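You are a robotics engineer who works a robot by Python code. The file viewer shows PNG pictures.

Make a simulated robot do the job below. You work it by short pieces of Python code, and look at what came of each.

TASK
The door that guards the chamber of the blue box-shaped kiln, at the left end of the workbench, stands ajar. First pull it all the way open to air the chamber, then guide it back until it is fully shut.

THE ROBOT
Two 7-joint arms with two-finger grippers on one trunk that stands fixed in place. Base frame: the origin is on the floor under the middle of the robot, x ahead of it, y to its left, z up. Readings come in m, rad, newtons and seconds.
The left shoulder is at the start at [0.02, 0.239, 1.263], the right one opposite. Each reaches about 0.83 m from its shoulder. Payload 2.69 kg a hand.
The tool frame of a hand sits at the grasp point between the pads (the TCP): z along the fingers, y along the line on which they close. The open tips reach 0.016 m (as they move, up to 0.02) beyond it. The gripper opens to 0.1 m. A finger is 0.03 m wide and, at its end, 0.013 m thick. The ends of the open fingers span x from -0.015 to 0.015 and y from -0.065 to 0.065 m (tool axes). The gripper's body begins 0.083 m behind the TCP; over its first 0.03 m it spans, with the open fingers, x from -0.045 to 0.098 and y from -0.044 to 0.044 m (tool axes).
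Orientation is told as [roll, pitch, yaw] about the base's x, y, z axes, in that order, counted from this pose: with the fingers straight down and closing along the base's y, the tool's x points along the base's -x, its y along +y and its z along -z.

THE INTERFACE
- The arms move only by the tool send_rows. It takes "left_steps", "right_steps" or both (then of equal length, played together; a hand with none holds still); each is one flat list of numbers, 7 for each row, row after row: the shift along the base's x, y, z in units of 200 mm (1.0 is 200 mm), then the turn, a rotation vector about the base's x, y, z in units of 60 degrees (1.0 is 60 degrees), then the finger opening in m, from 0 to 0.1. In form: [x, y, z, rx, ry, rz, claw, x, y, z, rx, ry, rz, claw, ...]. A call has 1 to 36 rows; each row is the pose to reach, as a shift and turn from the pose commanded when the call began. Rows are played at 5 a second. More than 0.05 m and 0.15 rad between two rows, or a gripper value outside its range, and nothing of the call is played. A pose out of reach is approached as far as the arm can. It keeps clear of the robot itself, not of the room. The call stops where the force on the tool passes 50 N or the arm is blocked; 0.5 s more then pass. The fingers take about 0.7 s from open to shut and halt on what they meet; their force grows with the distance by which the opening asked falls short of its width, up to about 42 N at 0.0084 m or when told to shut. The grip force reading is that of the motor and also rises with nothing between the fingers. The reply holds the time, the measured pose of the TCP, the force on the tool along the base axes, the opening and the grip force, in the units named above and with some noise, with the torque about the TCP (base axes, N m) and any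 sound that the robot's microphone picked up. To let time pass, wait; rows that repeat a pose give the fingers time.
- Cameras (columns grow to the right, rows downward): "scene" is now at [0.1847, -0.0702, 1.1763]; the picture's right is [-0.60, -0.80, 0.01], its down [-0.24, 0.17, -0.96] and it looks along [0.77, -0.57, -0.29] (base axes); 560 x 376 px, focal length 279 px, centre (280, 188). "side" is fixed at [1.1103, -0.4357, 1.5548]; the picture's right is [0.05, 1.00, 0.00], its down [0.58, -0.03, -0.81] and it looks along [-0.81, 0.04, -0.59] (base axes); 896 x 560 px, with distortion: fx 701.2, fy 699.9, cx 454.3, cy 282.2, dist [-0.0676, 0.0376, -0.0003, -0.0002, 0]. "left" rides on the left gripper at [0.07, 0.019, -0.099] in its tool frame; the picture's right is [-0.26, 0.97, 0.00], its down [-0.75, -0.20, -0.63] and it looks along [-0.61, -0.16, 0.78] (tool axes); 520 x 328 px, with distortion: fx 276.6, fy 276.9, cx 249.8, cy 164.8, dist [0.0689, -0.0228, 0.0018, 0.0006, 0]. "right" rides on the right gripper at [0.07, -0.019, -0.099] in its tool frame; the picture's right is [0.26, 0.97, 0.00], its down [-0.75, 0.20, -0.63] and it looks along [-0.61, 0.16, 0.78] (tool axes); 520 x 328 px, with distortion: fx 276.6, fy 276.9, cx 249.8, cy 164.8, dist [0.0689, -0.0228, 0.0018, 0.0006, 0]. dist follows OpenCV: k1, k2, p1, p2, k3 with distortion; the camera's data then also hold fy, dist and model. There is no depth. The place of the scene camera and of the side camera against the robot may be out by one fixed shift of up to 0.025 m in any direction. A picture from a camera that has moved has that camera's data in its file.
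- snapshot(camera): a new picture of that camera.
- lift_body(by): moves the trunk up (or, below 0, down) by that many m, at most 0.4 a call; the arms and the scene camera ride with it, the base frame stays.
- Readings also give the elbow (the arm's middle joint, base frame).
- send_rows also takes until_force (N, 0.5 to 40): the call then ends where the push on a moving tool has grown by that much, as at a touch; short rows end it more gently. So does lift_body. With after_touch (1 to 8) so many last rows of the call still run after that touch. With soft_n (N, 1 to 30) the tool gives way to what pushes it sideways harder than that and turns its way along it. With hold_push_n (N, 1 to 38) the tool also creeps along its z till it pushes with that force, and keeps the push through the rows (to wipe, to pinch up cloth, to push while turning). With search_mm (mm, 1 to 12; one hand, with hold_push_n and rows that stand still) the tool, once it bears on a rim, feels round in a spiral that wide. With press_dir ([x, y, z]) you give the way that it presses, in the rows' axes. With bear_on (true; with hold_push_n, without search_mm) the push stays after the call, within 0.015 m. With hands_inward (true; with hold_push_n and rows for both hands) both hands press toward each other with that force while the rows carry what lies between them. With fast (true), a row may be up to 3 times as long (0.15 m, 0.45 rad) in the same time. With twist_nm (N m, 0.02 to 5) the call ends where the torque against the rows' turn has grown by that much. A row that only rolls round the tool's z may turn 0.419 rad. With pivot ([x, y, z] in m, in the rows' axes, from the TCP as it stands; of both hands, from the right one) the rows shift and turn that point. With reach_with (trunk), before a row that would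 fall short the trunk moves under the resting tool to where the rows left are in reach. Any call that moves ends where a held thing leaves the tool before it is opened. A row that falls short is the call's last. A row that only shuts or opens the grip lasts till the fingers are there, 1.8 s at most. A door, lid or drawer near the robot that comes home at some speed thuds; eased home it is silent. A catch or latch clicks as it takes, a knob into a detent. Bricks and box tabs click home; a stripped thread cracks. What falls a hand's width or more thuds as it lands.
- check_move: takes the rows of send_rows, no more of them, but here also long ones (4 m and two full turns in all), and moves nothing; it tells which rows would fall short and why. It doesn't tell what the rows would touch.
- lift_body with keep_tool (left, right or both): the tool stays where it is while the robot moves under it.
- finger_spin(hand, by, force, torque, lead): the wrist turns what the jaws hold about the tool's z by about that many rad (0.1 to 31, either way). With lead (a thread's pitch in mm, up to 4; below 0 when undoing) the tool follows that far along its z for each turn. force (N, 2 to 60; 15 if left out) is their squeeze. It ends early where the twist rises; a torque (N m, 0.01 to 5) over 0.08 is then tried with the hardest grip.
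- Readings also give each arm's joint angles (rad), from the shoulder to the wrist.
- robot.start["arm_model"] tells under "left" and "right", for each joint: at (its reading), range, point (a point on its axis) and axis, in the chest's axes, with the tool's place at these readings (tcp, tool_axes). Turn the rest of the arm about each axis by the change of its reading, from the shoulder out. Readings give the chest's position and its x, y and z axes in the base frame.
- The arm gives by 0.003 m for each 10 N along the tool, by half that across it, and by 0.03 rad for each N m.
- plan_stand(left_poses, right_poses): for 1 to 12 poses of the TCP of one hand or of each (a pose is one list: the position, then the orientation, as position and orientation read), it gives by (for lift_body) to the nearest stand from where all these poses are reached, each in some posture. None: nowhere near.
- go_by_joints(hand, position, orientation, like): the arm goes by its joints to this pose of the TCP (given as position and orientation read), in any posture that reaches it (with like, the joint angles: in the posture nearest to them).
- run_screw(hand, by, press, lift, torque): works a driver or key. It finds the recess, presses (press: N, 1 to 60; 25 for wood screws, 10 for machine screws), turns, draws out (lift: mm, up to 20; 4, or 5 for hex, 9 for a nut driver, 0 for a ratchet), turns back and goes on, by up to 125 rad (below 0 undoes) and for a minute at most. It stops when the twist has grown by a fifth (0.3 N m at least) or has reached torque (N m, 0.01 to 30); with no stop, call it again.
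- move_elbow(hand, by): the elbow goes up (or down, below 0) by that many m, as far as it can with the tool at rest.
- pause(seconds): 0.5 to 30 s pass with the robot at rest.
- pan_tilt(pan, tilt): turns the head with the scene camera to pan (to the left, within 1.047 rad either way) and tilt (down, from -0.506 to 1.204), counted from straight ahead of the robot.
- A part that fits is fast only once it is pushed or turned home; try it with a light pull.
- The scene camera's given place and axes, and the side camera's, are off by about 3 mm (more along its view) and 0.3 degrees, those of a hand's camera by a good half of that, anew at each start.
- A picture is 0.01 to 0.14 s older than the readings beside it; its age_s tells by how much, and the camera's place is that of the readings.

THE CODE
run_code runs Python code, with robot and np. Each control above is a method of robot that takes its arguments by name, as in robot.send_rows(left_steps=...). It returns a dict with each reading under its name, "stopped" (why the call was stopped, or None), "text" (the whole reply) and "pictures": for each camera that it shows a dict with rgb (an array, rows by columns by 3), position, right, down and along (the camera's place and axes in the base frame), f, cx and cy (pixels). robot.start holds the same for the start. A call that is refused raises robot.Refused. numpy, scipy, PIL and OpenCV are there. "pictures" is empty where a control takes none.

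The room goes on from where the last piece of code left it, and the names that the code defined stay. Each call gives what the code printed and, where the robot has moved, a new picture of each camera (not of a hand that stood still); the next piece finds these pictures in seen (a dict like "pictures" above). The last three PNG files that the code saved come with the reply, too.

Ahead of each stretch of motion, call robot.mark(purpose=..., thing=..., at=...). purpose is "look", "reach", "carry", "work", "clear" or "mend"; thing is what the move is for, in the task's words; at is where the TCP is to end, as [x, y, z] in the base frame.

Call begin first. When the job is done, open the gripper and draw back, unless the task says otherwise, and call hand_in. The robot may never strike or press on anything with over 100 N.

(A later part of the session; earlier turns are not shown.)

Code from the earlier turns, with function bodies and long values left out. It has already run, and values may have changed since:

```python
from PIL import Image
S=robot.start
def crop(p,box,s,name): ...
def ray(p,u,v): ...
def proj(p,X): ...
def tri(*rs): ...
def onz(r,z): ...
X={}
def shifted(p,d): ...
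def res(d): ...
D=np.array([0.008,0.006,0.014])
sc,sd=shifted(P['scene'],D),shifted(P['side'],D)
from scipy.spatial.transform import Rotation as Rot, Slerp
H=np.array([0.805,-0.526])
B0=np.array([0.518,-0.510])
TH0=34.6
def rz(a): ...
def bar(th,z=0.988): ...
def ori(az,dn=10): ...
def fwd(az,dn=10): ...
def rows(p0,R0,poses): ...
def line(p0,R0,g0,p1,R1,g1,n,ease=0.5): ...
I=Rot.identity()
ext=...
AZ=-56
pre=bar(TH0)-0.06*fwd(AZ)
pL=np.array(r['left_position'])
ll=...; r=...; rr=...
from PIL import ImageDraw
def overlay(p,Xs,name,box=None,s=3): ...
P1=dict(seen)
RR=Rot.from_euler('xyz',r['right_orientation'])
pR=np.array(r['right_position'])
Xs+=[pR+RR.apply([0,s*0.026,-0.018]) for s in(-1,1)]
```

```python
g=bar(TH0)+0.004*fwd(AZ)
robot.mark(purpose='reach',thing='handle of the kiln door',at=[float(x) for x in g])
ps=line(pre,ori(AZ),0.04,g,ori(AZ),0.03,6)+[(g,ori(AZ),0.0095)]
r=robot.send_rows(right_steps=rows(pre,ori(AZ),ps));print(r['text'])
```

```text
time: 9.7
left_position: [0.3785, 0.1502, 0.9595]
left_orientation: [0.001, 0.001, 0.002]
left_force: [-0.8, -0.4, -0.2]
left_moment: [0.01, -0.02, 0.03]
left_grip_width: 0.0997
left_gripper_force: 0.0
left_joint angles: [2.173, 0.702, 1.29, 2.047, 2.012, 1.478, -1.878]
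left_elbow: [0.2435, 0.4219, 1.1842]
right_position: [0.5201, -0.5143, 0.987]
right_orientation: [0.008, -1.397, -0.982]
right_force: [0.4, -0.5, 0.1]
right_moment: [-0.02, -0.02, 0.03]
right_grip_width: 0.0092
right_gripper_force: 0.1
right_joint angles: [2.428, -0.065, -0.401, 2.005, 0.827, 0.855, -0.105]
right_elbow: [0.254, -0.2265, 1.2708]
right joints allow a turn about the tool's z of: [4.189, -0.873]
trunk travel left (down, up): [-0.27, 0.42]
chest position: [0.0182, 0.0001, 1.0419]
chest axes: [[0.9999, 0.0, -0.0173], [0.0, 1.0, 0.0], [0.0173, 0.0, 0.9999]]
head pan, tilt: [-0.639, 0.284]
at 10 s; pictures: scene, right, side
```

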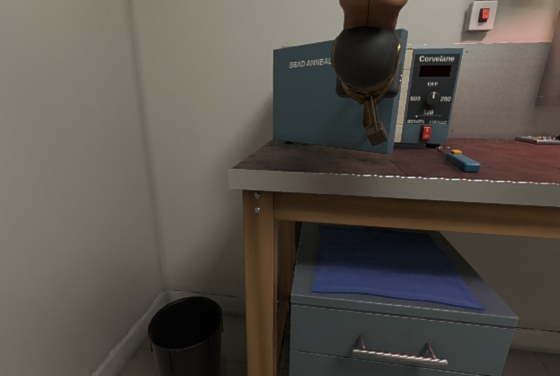

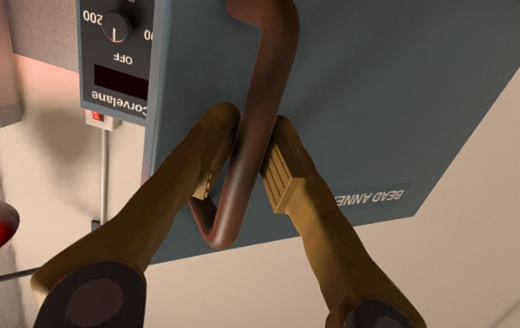

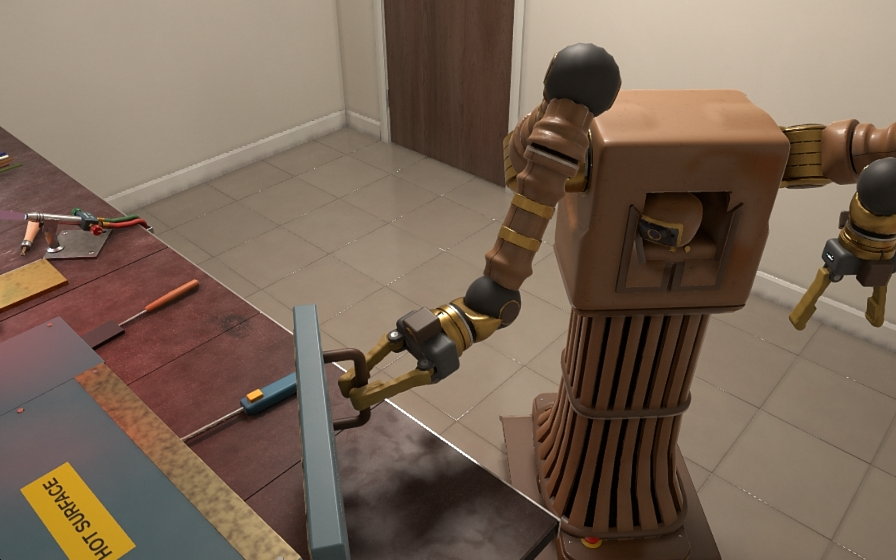

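```python
G=0.004
def show(r):
    print(r['stopped'])
    for l in r['text'].split('\n'):
        if not l.startswith(('left','chest axes','head','trunk')): print(l)
r=robot.send_rows(right_steps=[0,0,0,0,0,0,G]);show(r)
def pic(c):
    q=robot.snapshot(camera=c)['pictures'][c]
    return shifted(q,D) if c in('scene','side') else q
overlay(pic('right'),[bar(TH0,z) for z in np.linspace(0.93,1.0385,8)]+[np.array(r['right_position'])],'a.png',(130,0,400,280),4)
overlay(pic('side'),[np.array(r['right_position'])],'b.png',(270,280,510,450),5)
```

```text
None
time: 10.9
right_position: [0.5201, -0.5147, 0.9869]
right_orientation: [0.012, -1.399, -0.984]
right_force: [1.3, 0.1, 0.2]
right_mean force: [-0.08, -0.27, -0.1]
right_moment: [0.02, 0.05, -0.04]
right_grip_width: 0.0038
right_gripper_force: 40.3
right_joint angles: [2.426, -0.063, -0.403, 2.007, 0.822, 0.862, -0.099]
right_elbow: [0.254, -0.2265, 1.2708]
right joints allow a turn about the tool's z of: [4.189, -0.873]
chest position: [0.0184, 0.0001, 1.0419]
at 11 s; pictures: scene, right, side, a.png, b.png
```

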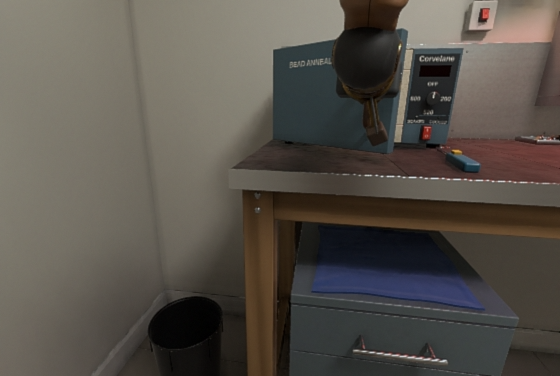

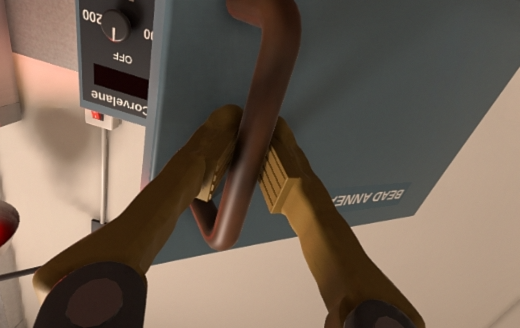

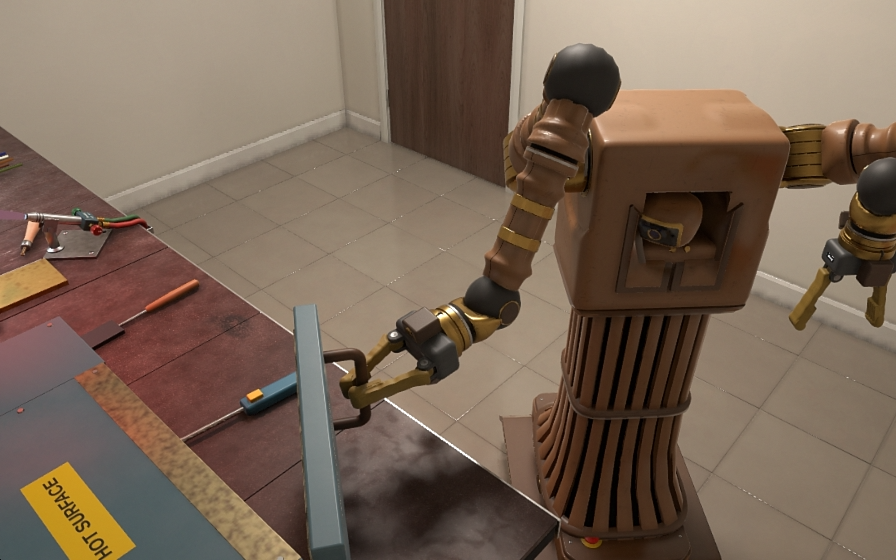

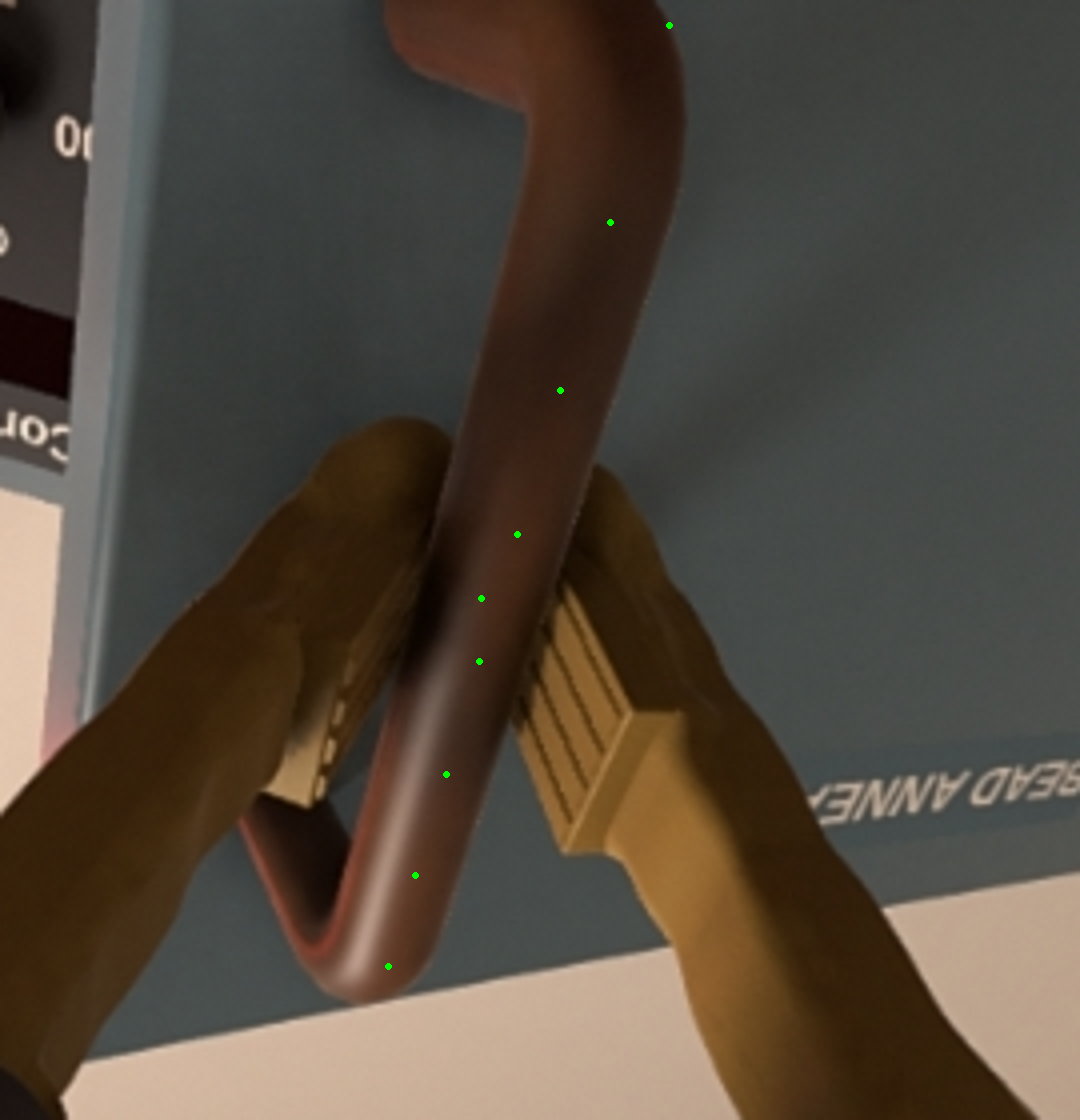

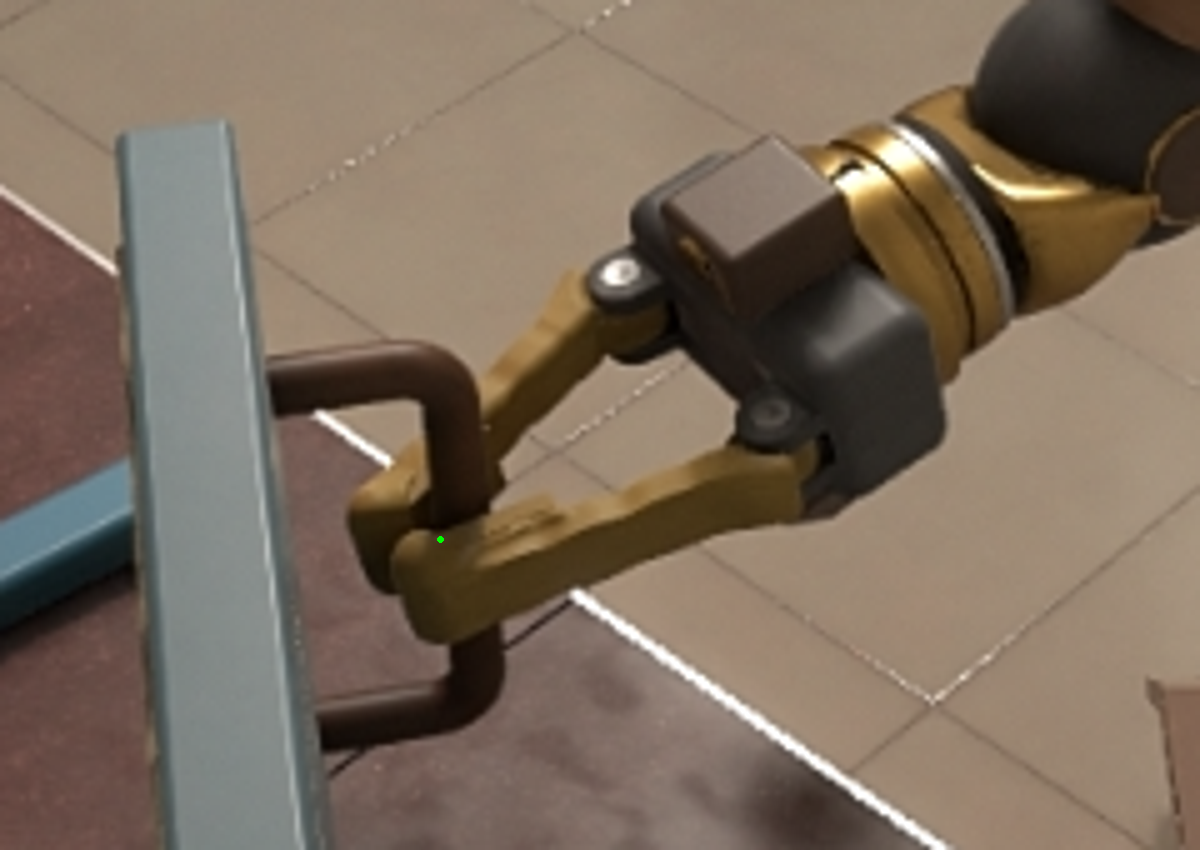

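```python
def tcp(th,az): return bar(th)+0.004*fwd(az)
def arc(t0,t1,a0,a1,n,gr,ease=0.4):
    o=[]
    for i in range(1,n+1):
        t=i/n; t=(1-ease)*t+ease*(3*t*t-2*t**3)
        a=a0+(a1-a0)*t
        o.append((tcp(t0+(t1-t0)*t,a),ori(a),gr))
    return rows(tcp(t0,a0),ori(a0),o)
robot.mark(purpose='work',thing='kiln door, pull it open',at=[float(x) for x in tcp(68,AZ)])
r=robot.send_rows(right_steps=arc(TH0,68,AZ,AZ,14,G));show(r);print(tcp(68,AZ))
def doorpts(th):
    base=np.array([[0.4935,-0.5546,1.092],[0.496,-0.5797,1.092],[0.7993,-0.4995,1.092],[0.8025,-0.5245,1.092],[*B0,1.0385],[*B0,0.93]])
    h=np.array([*H,0]);return rz(-(th-TH0)).apply(base-h)+h
overlay(pic('side'),doorpts(68),'b.png',(270,280,670,560),3)
```

```text
None
time: 14.2
right_position: [0.5754, -0.3591, 0.9867]
right_orientation: [0.026, -1.404, -1.007]
right_force: [7.7, -5.5, 3.9]
right_moment: [-0.06, -0.04, -0.13]
right_grip_width: 0.0013
right_gripper_force: 38.4
right_joint angles: [2.409, -0.185, -0.012, 1.82, 1.312, 1.063, -0.499]
right_elbow: [0.2508, -0.1788, 1.2607]
right joints allow a turn about the tool's z of: [5.061, -1.222]
chest position: [0.0188, -0.0017, 1.0425]
[ 0.5764 -0.3579  0.9873]
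at 14 s; pictures: scene, right, side, b.png
```

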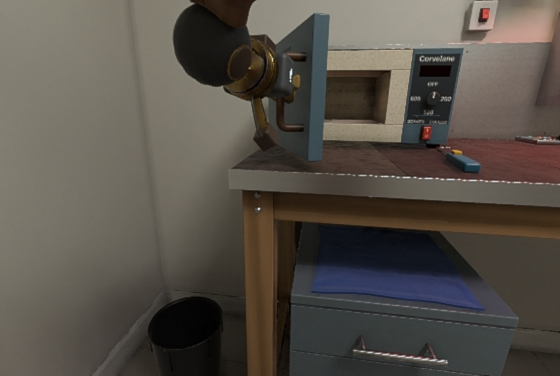

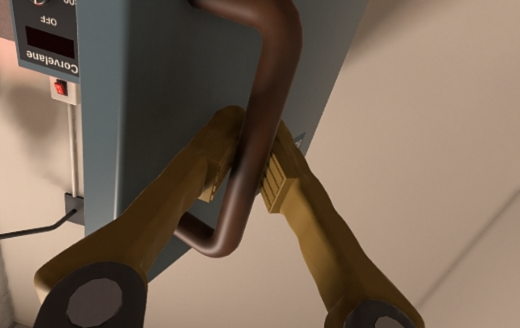

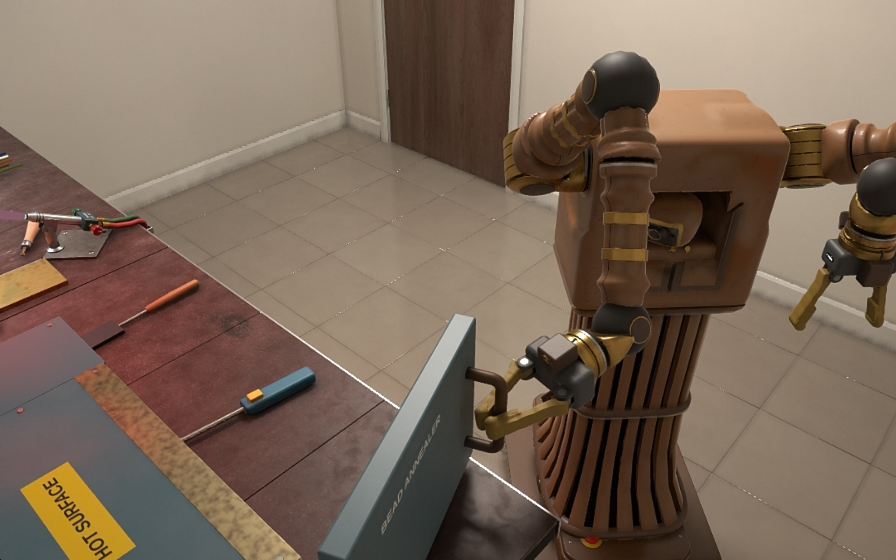

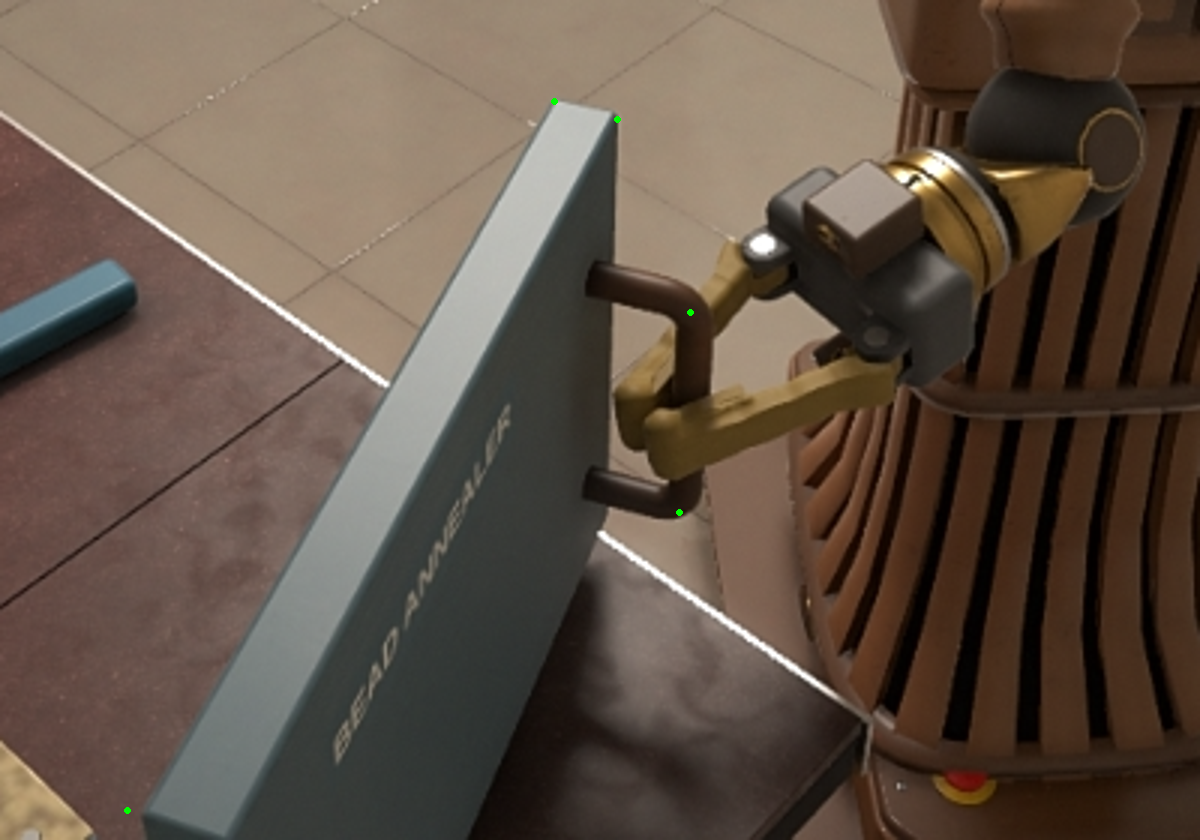

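```python
P2=dict(seen)
A=np.array([onz(ray(sd,*uv),1.092)[:2] for uv in [(316,304.3),(293.2,306),(344.25,543.6),(311.25,548.75)]])
Bq=np.array([onz(ray(sd,*uv),1.092)[:2] for uv in [(475.7,317.5),(454.7,313.3),(346.3,559.5),(318,551.7)]])
def fitrot(A,B):
    a=A-A.mean(0);b=B-B.mean(0)
    an=np.arctan2((a[:,0]*b[:,1]-a[:,1]*b[:,0]).sum(),(a*b).sum())
    R=np.array([[np.cos(an),-np.sin(an)],[np.sin(an),np.cos(an)]])
    return np.degrees(an),np.linalg.solve(np.eye(2)-R,B.mean(0)-R@A.mean(0)),a@R.T-b
print(A,Bq,fitrot(A,Bq))
crop(P2['side'],(280,500,380,560),10,'a.png')
overlay(P2['right'],[bar(68,z) for z in np.linspace(0.93,1.0385,8)]+[np.array(r['right_position'])],'b.png',(130,0,400,280),4)
```

```text
[[ 0.4931 -0.5547]
 [ 0.4951 -0.5798]
 [ 0.799  -0.4995]
 [ 0.8025 -0.5245]] [[ 0.5249 -0.3784]
 [ 0.5165 -0.4008]
 [ 0.8128 -0.4969]
 [ 0.8053 -0.5191]] (np.float64(-32.49605442721886), array([ 0.812 , -0.5241]), array([[ 0.0017, -0.0002],
       [-0.0017, -0.    ],
       [ 0.0014,  0.0006],
       [-0.0015, -0.0003]]))
at 14 s; pictures: a.png, b.png
```

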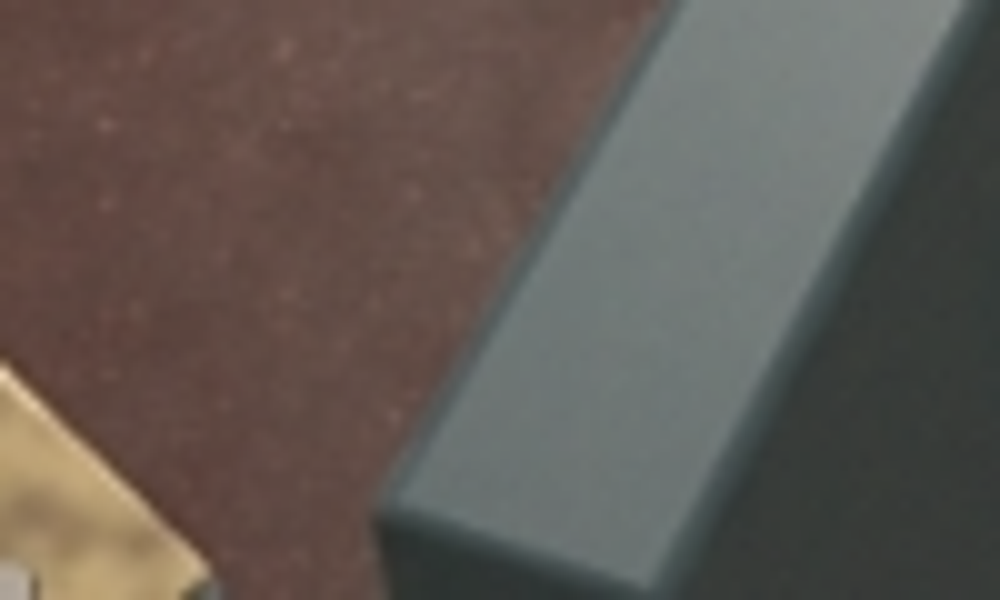

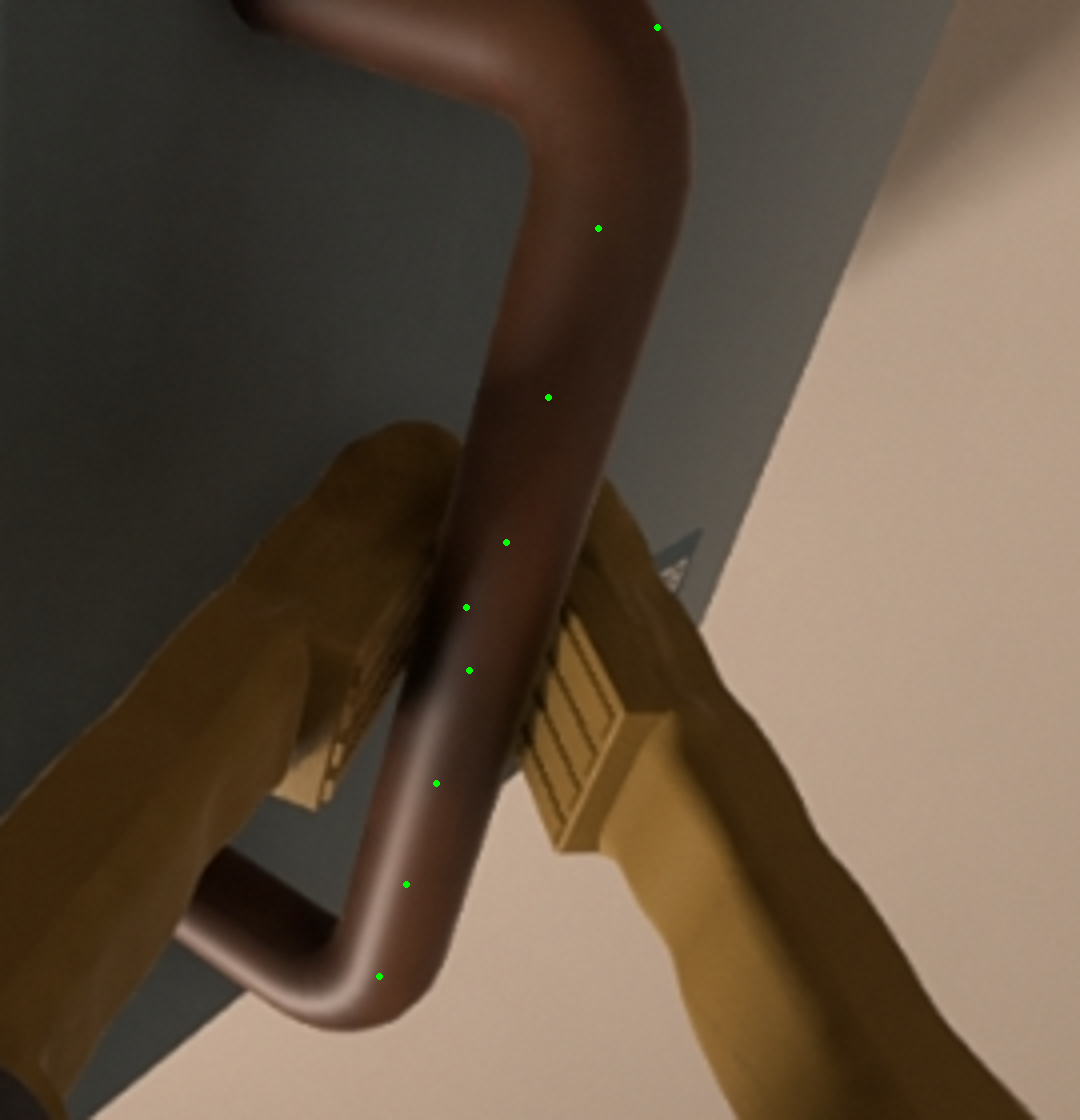

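```python
cur=tcp(68,AZ); 
H=np.array([0.812,-0.5241])
DEP=0.0065
def tcp(th,az): return bar(th,0.9885)+DEP*fwd(az)
print(cur,tcp(67.1,AZ))
def arc(p0,R0,t0,t1,a0,a1,n,gr,ease=0.0):
    o=[]
    for i in range(1,n+1):
        t=i/n; t=(1-ease)*t+ease*(3*t*t-2*t**3)
        a=a0+(a1-a0)*t
        o.append((tcp(t0+(t1-t0)*t,a),ori(a),gr))
    return rows(p0,R0,o)
rr=arc(cur,ori(AZ),67.1,104,AZ,-54,24,G)
c=robot.check_move(right_steps=rr)['text'];print(c)
if 'every row' in c:
    robot.mark(purpose='work',thing='kiln door, pull it all the way open',at=[float(x) for x in tcp(104,-54)])
    r=robot.send_rows(right_steps=rr,until_force=8);show(r)
    pR=np.array(r['right_position']);RR=Rot.from_euler('xyz',r['right_orientation'])
    def state(r):
        p=np.array(r['right_position']);R=Rot.from_euler('xyz',r['right_orientation']);f=R.apply([0,0,-1])
        b=(p-DEP*f)[:2]-H; th=TH0+np.degrees(np.arctan2(*(B0-H)[::-1]))-np.degrees(np.arctan2(b[1],b[0]))%360
        e=b/np.linalg.norm(b);F=np.array(r['right_force'])[:2]
        print('th',th,'az',np.degrees(np.arctan2(f[1],f[0])),'rad',np.linalg.norm(b),'Frad',F@e,'Ftan(open+)',F@[e[1],-e[0]]);return th
    th=state(r)
    overlay(pic('side'),doorpts(th),'b.png',(280,260,830,560),3)
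```

```text
[ 0.5764 -0.3579  0.9873] [ 0.5752 -0.3595  0.9874]
every row is in reach
stopped in row 24 (right hand): the force on the tool changed by as much as was asked; the commanded pose now lies on the row's line, as far along as the tool got
time: 22.1
right_position: [0.7084, -0.2586, 0.9864]
right_orientation: [-0.04, -1.398, -0.914]
right_force: [0.9, -1.7, 1.9]
right_moment: [0.04, 0.0, 0.04]
right_grip_width: 0.0
right_gripper_force: 37.3
right_joint angles: [2.04, -0.211, 0.147, 0.998, 1.496, 1.196, -1.047]
right_elbow: [0.316, -0.1657, 1.1605]
right joints allow a turn about the tool's z of: [4.189, -1.745]
chest position: [0.0179, -0.0004, 1.0429]
stopped in row 24 (right hand): the force on the tool changed by as much as was asked; the commanded pose now lies on the row's line, as far along as the tool got
th 100.2336060353118 az -54.694782180227165 rad 0.2912144171092807 Frad -1.9120080008989633 Ftan(open+) 0.21029837017521053
at 22 s; pictures: scene, right, side, b.png
```

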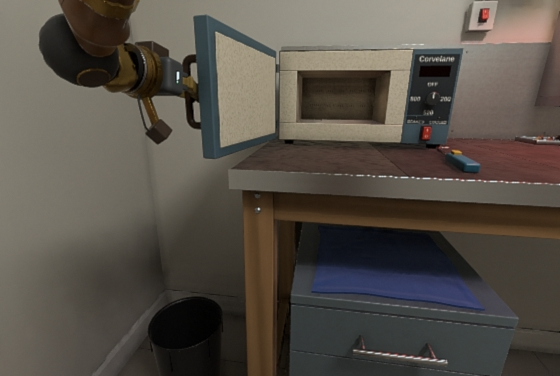

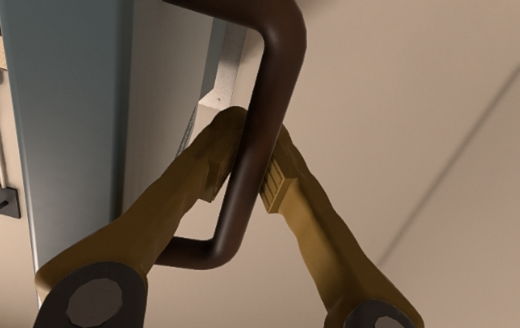

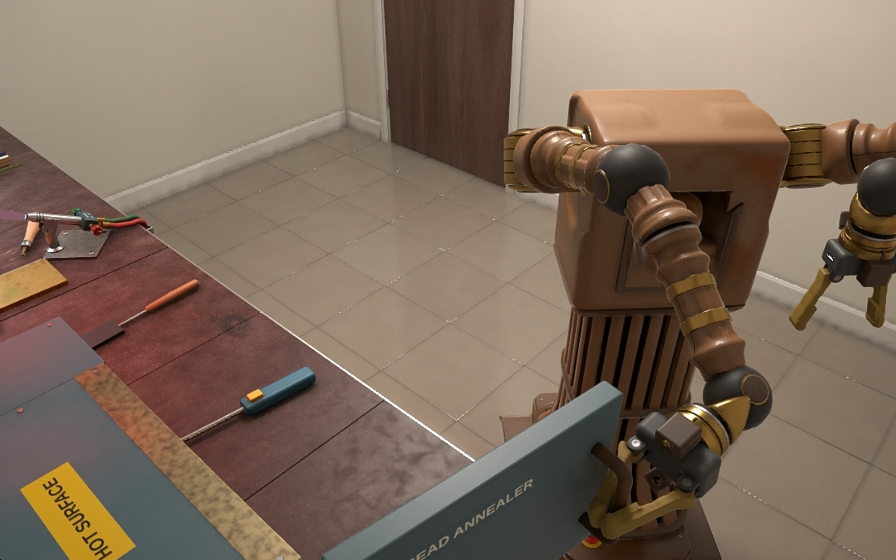

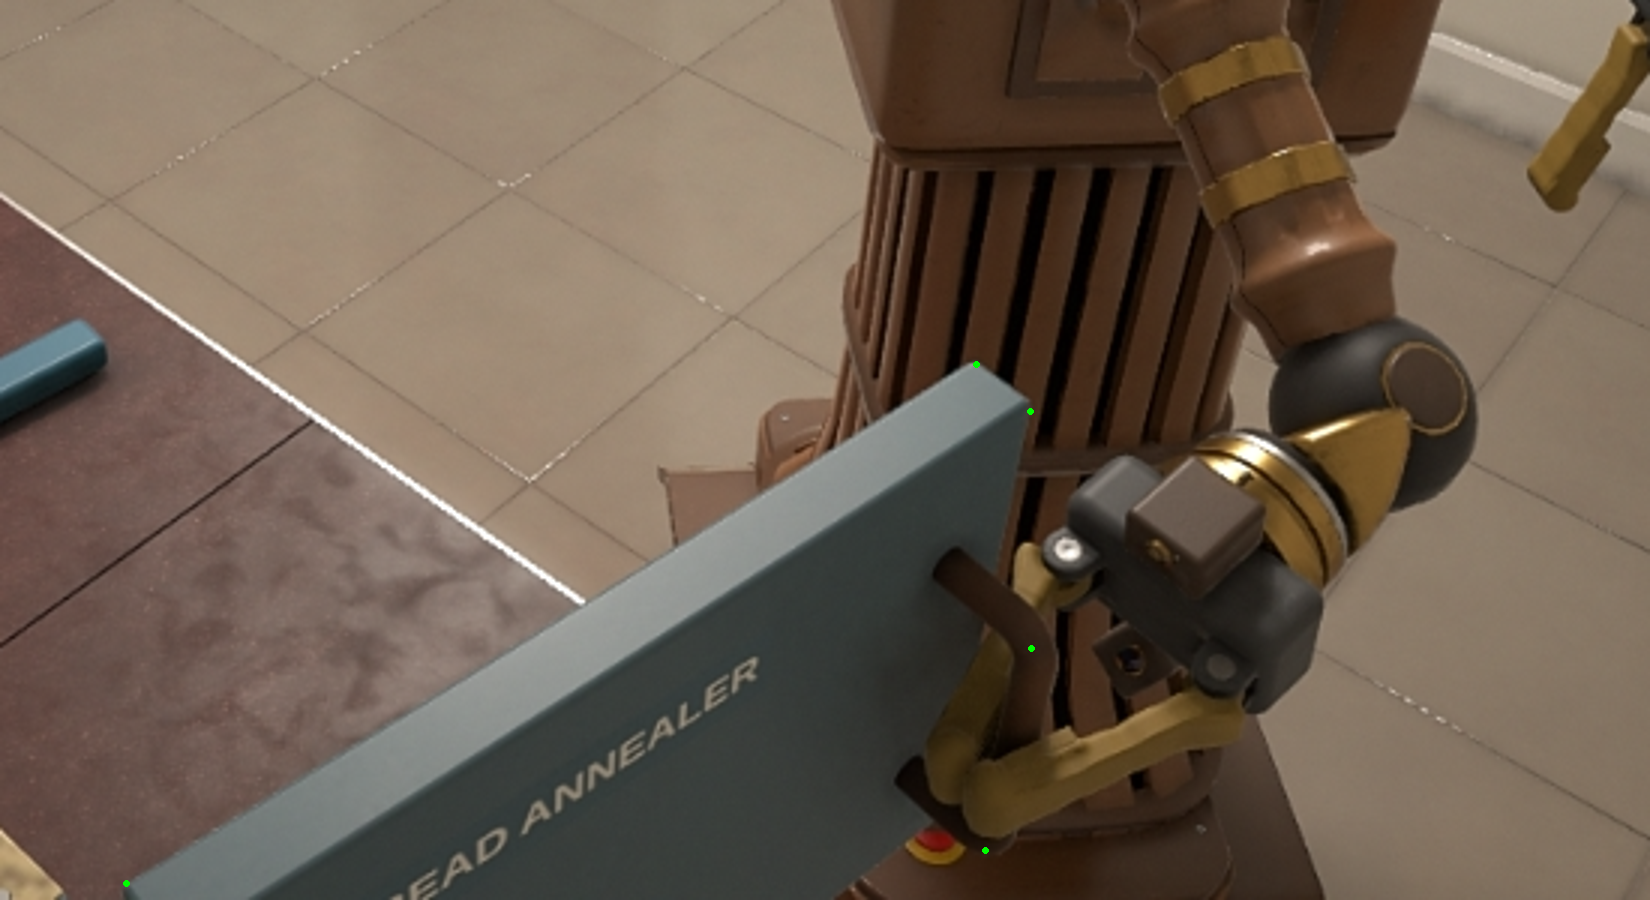

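```python
P3=dict(seen)
DEP=0.0095
th=state(r)
pR=np.array(r['right_position']);RR=Rot.from_euler('xyz',r['right_orientation'])
rr=arc(tcp(th,-54.5),ori(-54.5),th,th+5,-54.5,-54.5,10,G)
c=robot.check_move(right_steps=rr)['text'];print(c)
if 'every row' in c:
    robot.mark(purpose='work',thing='kiln door, pull it against its open stop',at=[float(x) for x in tcp(th+1,-54.5)])
    r=robot.send_rows(right_steps=rr,until_force=6);show(r)
    th=state(r)
    overlay(pic('side'),doorpts(th),'b.png',(280,260,830,560),3)
```

```text
th 100.0973878610572 az -54.694782180227165 rad 0.2940867483865803 Frad -1.9125025718601956 Ftan(open+) 0.20575206591462816
every row is in reach
stopped in row 3 (right hand): the force on the tool changed by as much as was asked; the commanded pose now lies on the row's line, as far along as the tool got
time: 23.2
right_position: [0.7084, -0.2588, 0.9864]
right_orientation: [-0.045, -1.398, -0.913]
right_force: [0.2, -2.7, 2.0]
right_moment: [-0.06, 0.01, 0.06]
right_grip_width: 0.0
right_gripper_force: 37.2
right_joint angles: [2.04, -0.211, 0.148, 0.997, 1.494, 1.197, -1.049]
right_elbow: [0.3132, -0.1652, 1.1617]
right joints allow a turn about the tool's z of: [4.189, -1.745]
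chest position: [0.0179, -0.0003, 1.0429]
stopped in row 3 (right hand): the force on the tool changed by as much as was asked; the commanded pose now lies on the row's line, as far along as the tool got
th 100.09016499708214 az -54.92828007761173 rad 0.2939099158414784 Frad -2.5816969846087314 Ftan(open+) -0.8153776300967448
at 23 s; pictures: scene, side, b.png
```

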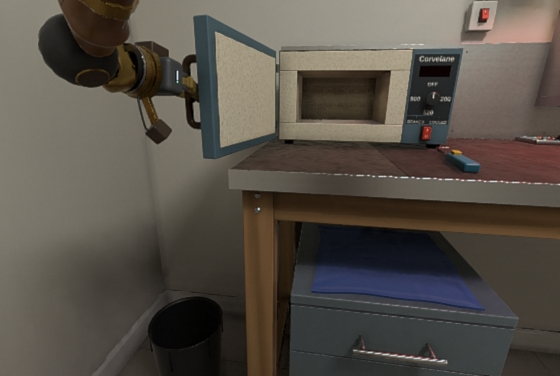

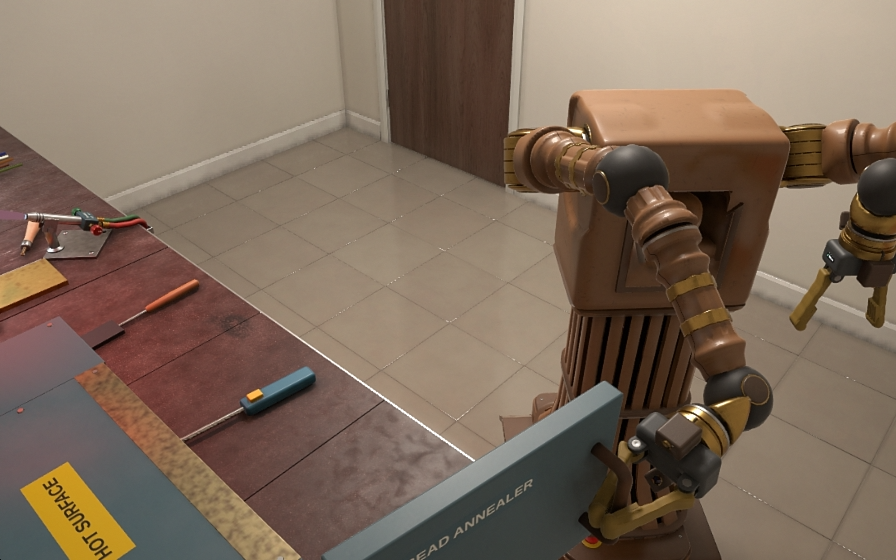

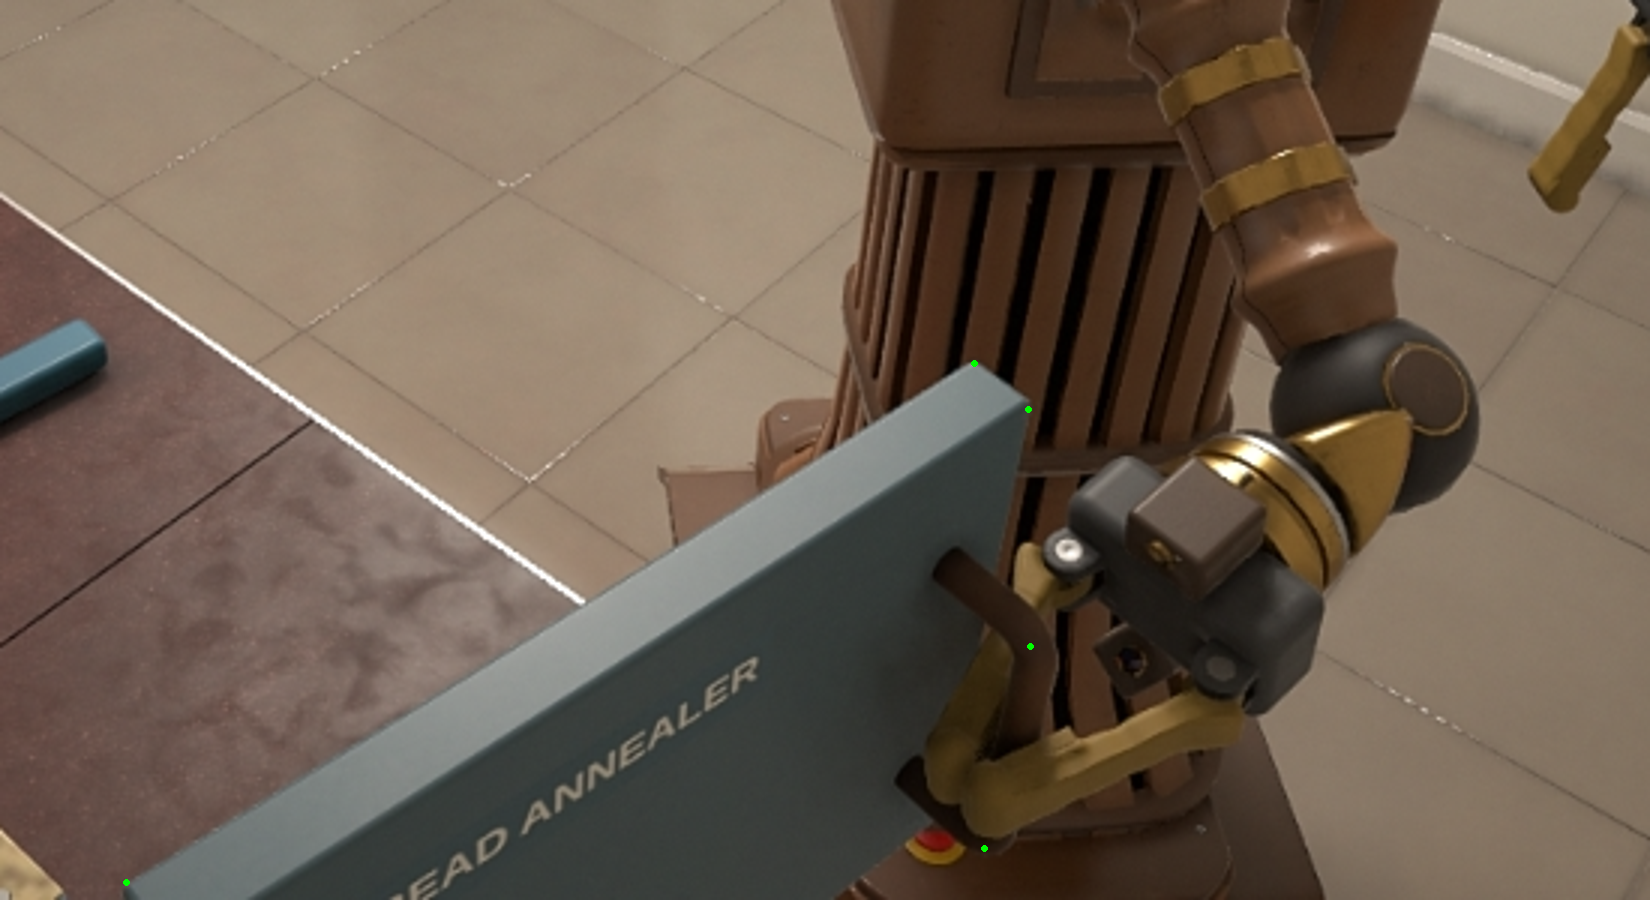

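```python
pR=np.array(r['right_position'])
def tcp(th,az): return bar(th,0.9885)+DEP*fwd(az)
print(pR,tcp(100.1,-54.7))
rr=arc(tcp(100.1,-54.7),ori(-54.7),100.1,6,-54.7,-30,32,G,ease=0.6)
c=robot.check_move(right_steps=rr+rows(tcp(100.1,-54.7),ori(-54.7),[(tcp(-3,-30),ori(-30),G)]))['text'];print(c)
if 'every row' in c:
    robot.pause(seconds=1.5)
    robot.mark(purpose='work',thing='kiln door, guide it shut',at=[float(x) for x in tcp(0,-30)])
    r=robot.send_rows(right_steps=rr);show(r)
    th=state(r)
    overlay(pic('side'),doorpts(th),'b.png',(40,230,440,560),3)
```

```text
[ 0.7084 -0.2588  0.9864] [ 0.7083 -0.2584  0.9869]
every row is in reach
stopped in row 32 (right hand): the held thing left the tool; the commanded pose is now the measured one
time: 31.3
right_position: [0.5541, -0.6534, 0.9867]
right_orientation: [0.018, -1.399, -0.544]
right_force: [0.4, 0.5, -1.8]
right_moment: [0.02, 0.0, 0.0]
right_grip_width: 0.0041
right_gripper_force: 0.2
right_joint angles: [2.573, 0.66, -0.449, 1.655, -0.276, 0.712, -0.047]
right_elbow: [0.1774, -0.4474, 1.236]
right joints allow a turn about the tool's z of: [4.538, -5.934]
chest position: [0.018, -0.0001, 1.0429]
stopped in row 32 (right hand): the held thing left the tool; the commanded pose is now the measured one
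th 6.754083557544192 az -30.122174757563954 rad 0.29373419592576355 Frad -0.5743280289363808 Ftan(open+) 0.2831030116018758
at 31 s; pictures: scene, right, side, b.png
```

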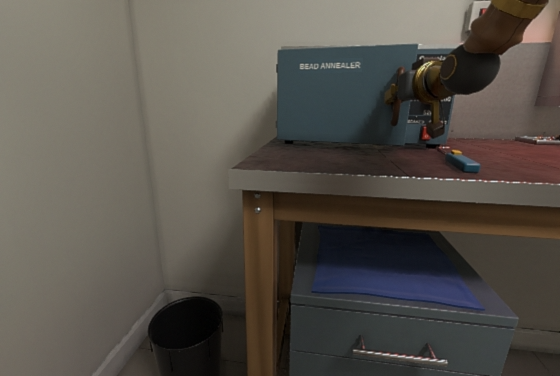

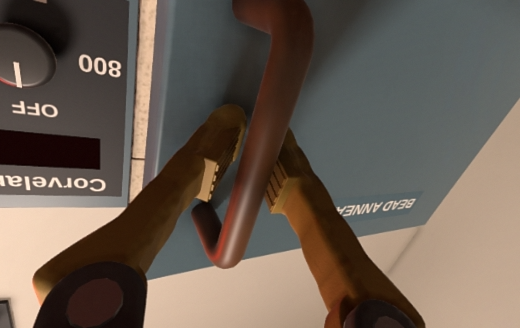

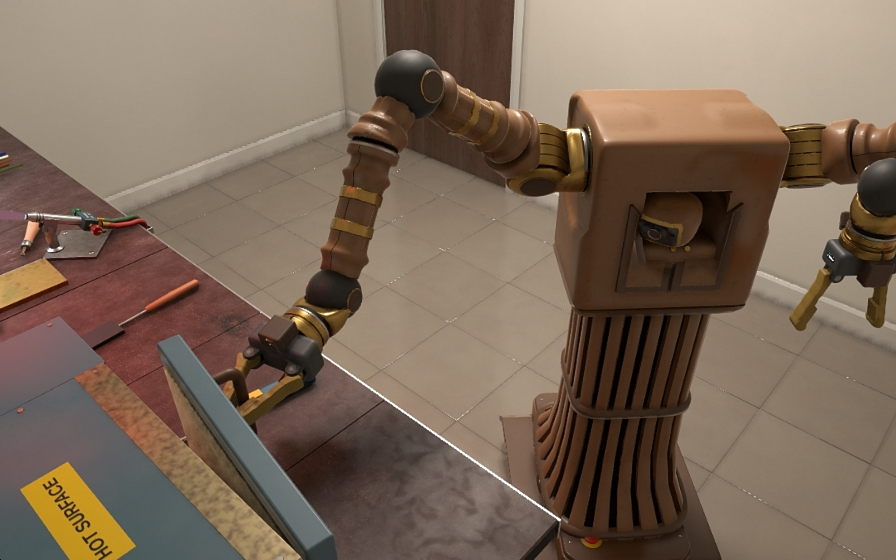

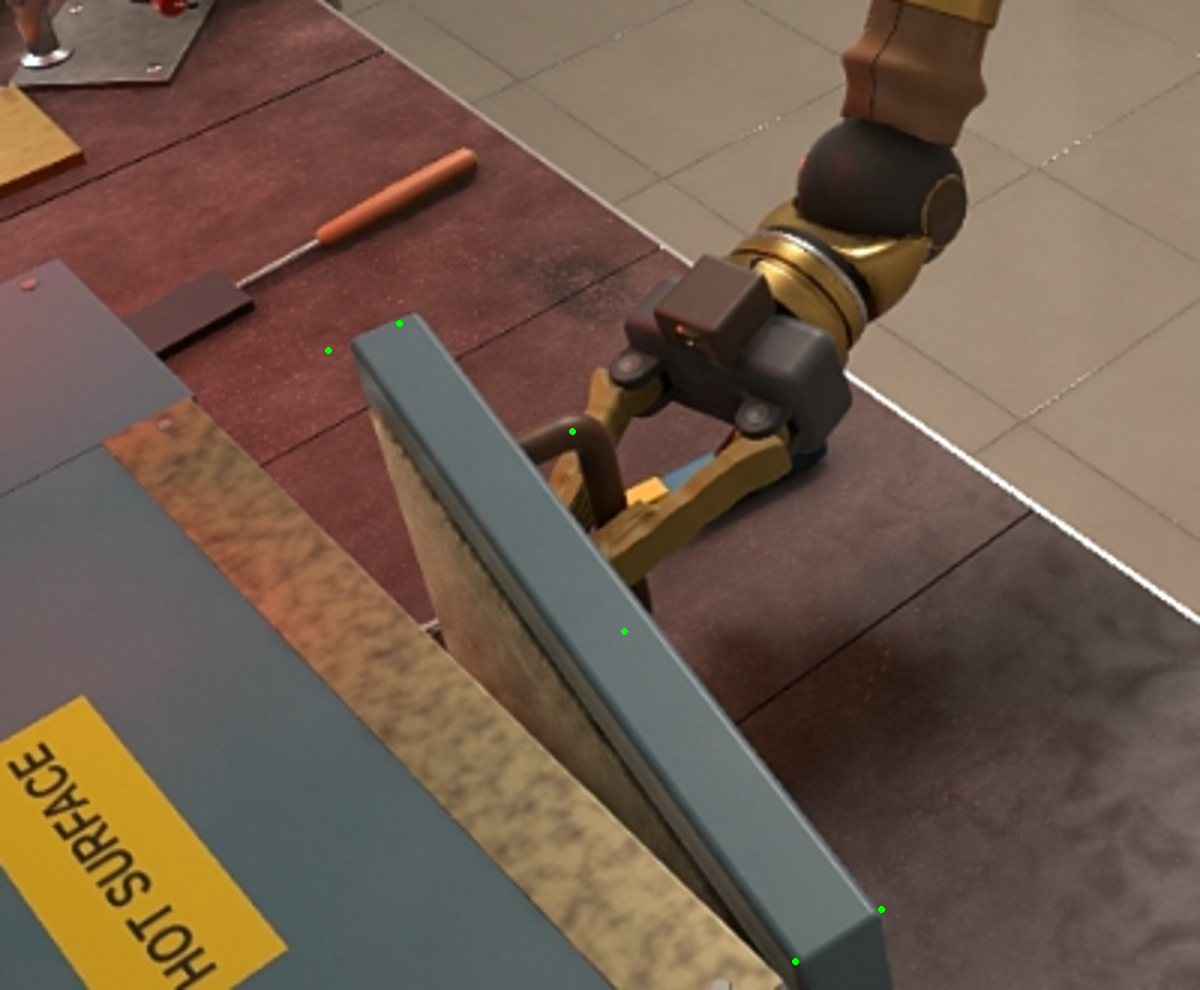

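```python
def doorang(fo,fi):
    q=(onz(ray(sd,*fo),1.092)[:2]+onz(ray(sd,*fi),1.092)[:2])/2-H; q0=A[:2].mean(0)-H
    return TH0+np.degrees(np.arctan2(q0[1],q0[0]))%360-np.degrees(np.arctan2(q[1],q[0]))%360
th=doorang((179.3,334.3),(157.3,343.7))
pR=np.array(r['right_position']);RR=Rot.from_euler('xyz',r['right_orientation'])
print(th,RR.inv().apply(bar(th,0.99)-pR))
DEP=float((pR-bar(th,0.99))@fwd(-30))
def tcp(th,az): return bar(th,0.9897)+DEP*fwd(az)
print(DEP,tcp(th,-30),pR)
rr=arc(pR,RR,th,-3.5,-30,-30,14,G)
robot.mark(purpose='work',thing='kiln door, ease it fully shut',at=[float(x) for x in tcp(-0.8,-30)])
r=robot.send_rows(right_steps=rr,until_force=12);show(r);state(r)
overlay(pic('side'),doorpts(0),'b.png',(40,230,440,560),3)
```

```text
8.132061732369692 [0.0006 0.0036 0.0158]
0.015800253373804366 [ 0.556  -0.6503  0.987 ] [ 0.5541 -0.6534  0.9867]
stopped in row 14 (right hand): the force on the tool changed by as much as was asked; the commanded pose now lies on the row's line, as far along as the tool got
time: 34.8
right_position: [0.5805, -0.6934, 0.985]
right_orientation: [0.018, -1.399, -0.544]
right_force: [-3.1, 2.4, 1.5]
right_moment: [-0.02, -0.04, -0.07]
right_grip_width: 0.0035
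right_gripper_force: 0.0
right_joint angles: [2.466, 0.74, -0.368, 1.412, -0.36, 0.581, 0.005]
right_elbow: [0.1899, -0.4639, 1.2043]
right joints allow a turn about the tool's z of: [4.712, -5.76]
chest position: [0.0176, 0.0014, 1.0426]
heard: click
stopped in row 14 (right hand): the force on the tool changed by as much as was asked; the commanded pose now lies on the row's line, as far along as the tool got
th -1.5396350770289757 az -30.122174757563954 rad 0.2934045694199154 Frad 1.267270878197099 Ftan(open+) 3.7099898276509538
at 35 s; pictures: scene, right, side, b.png
```

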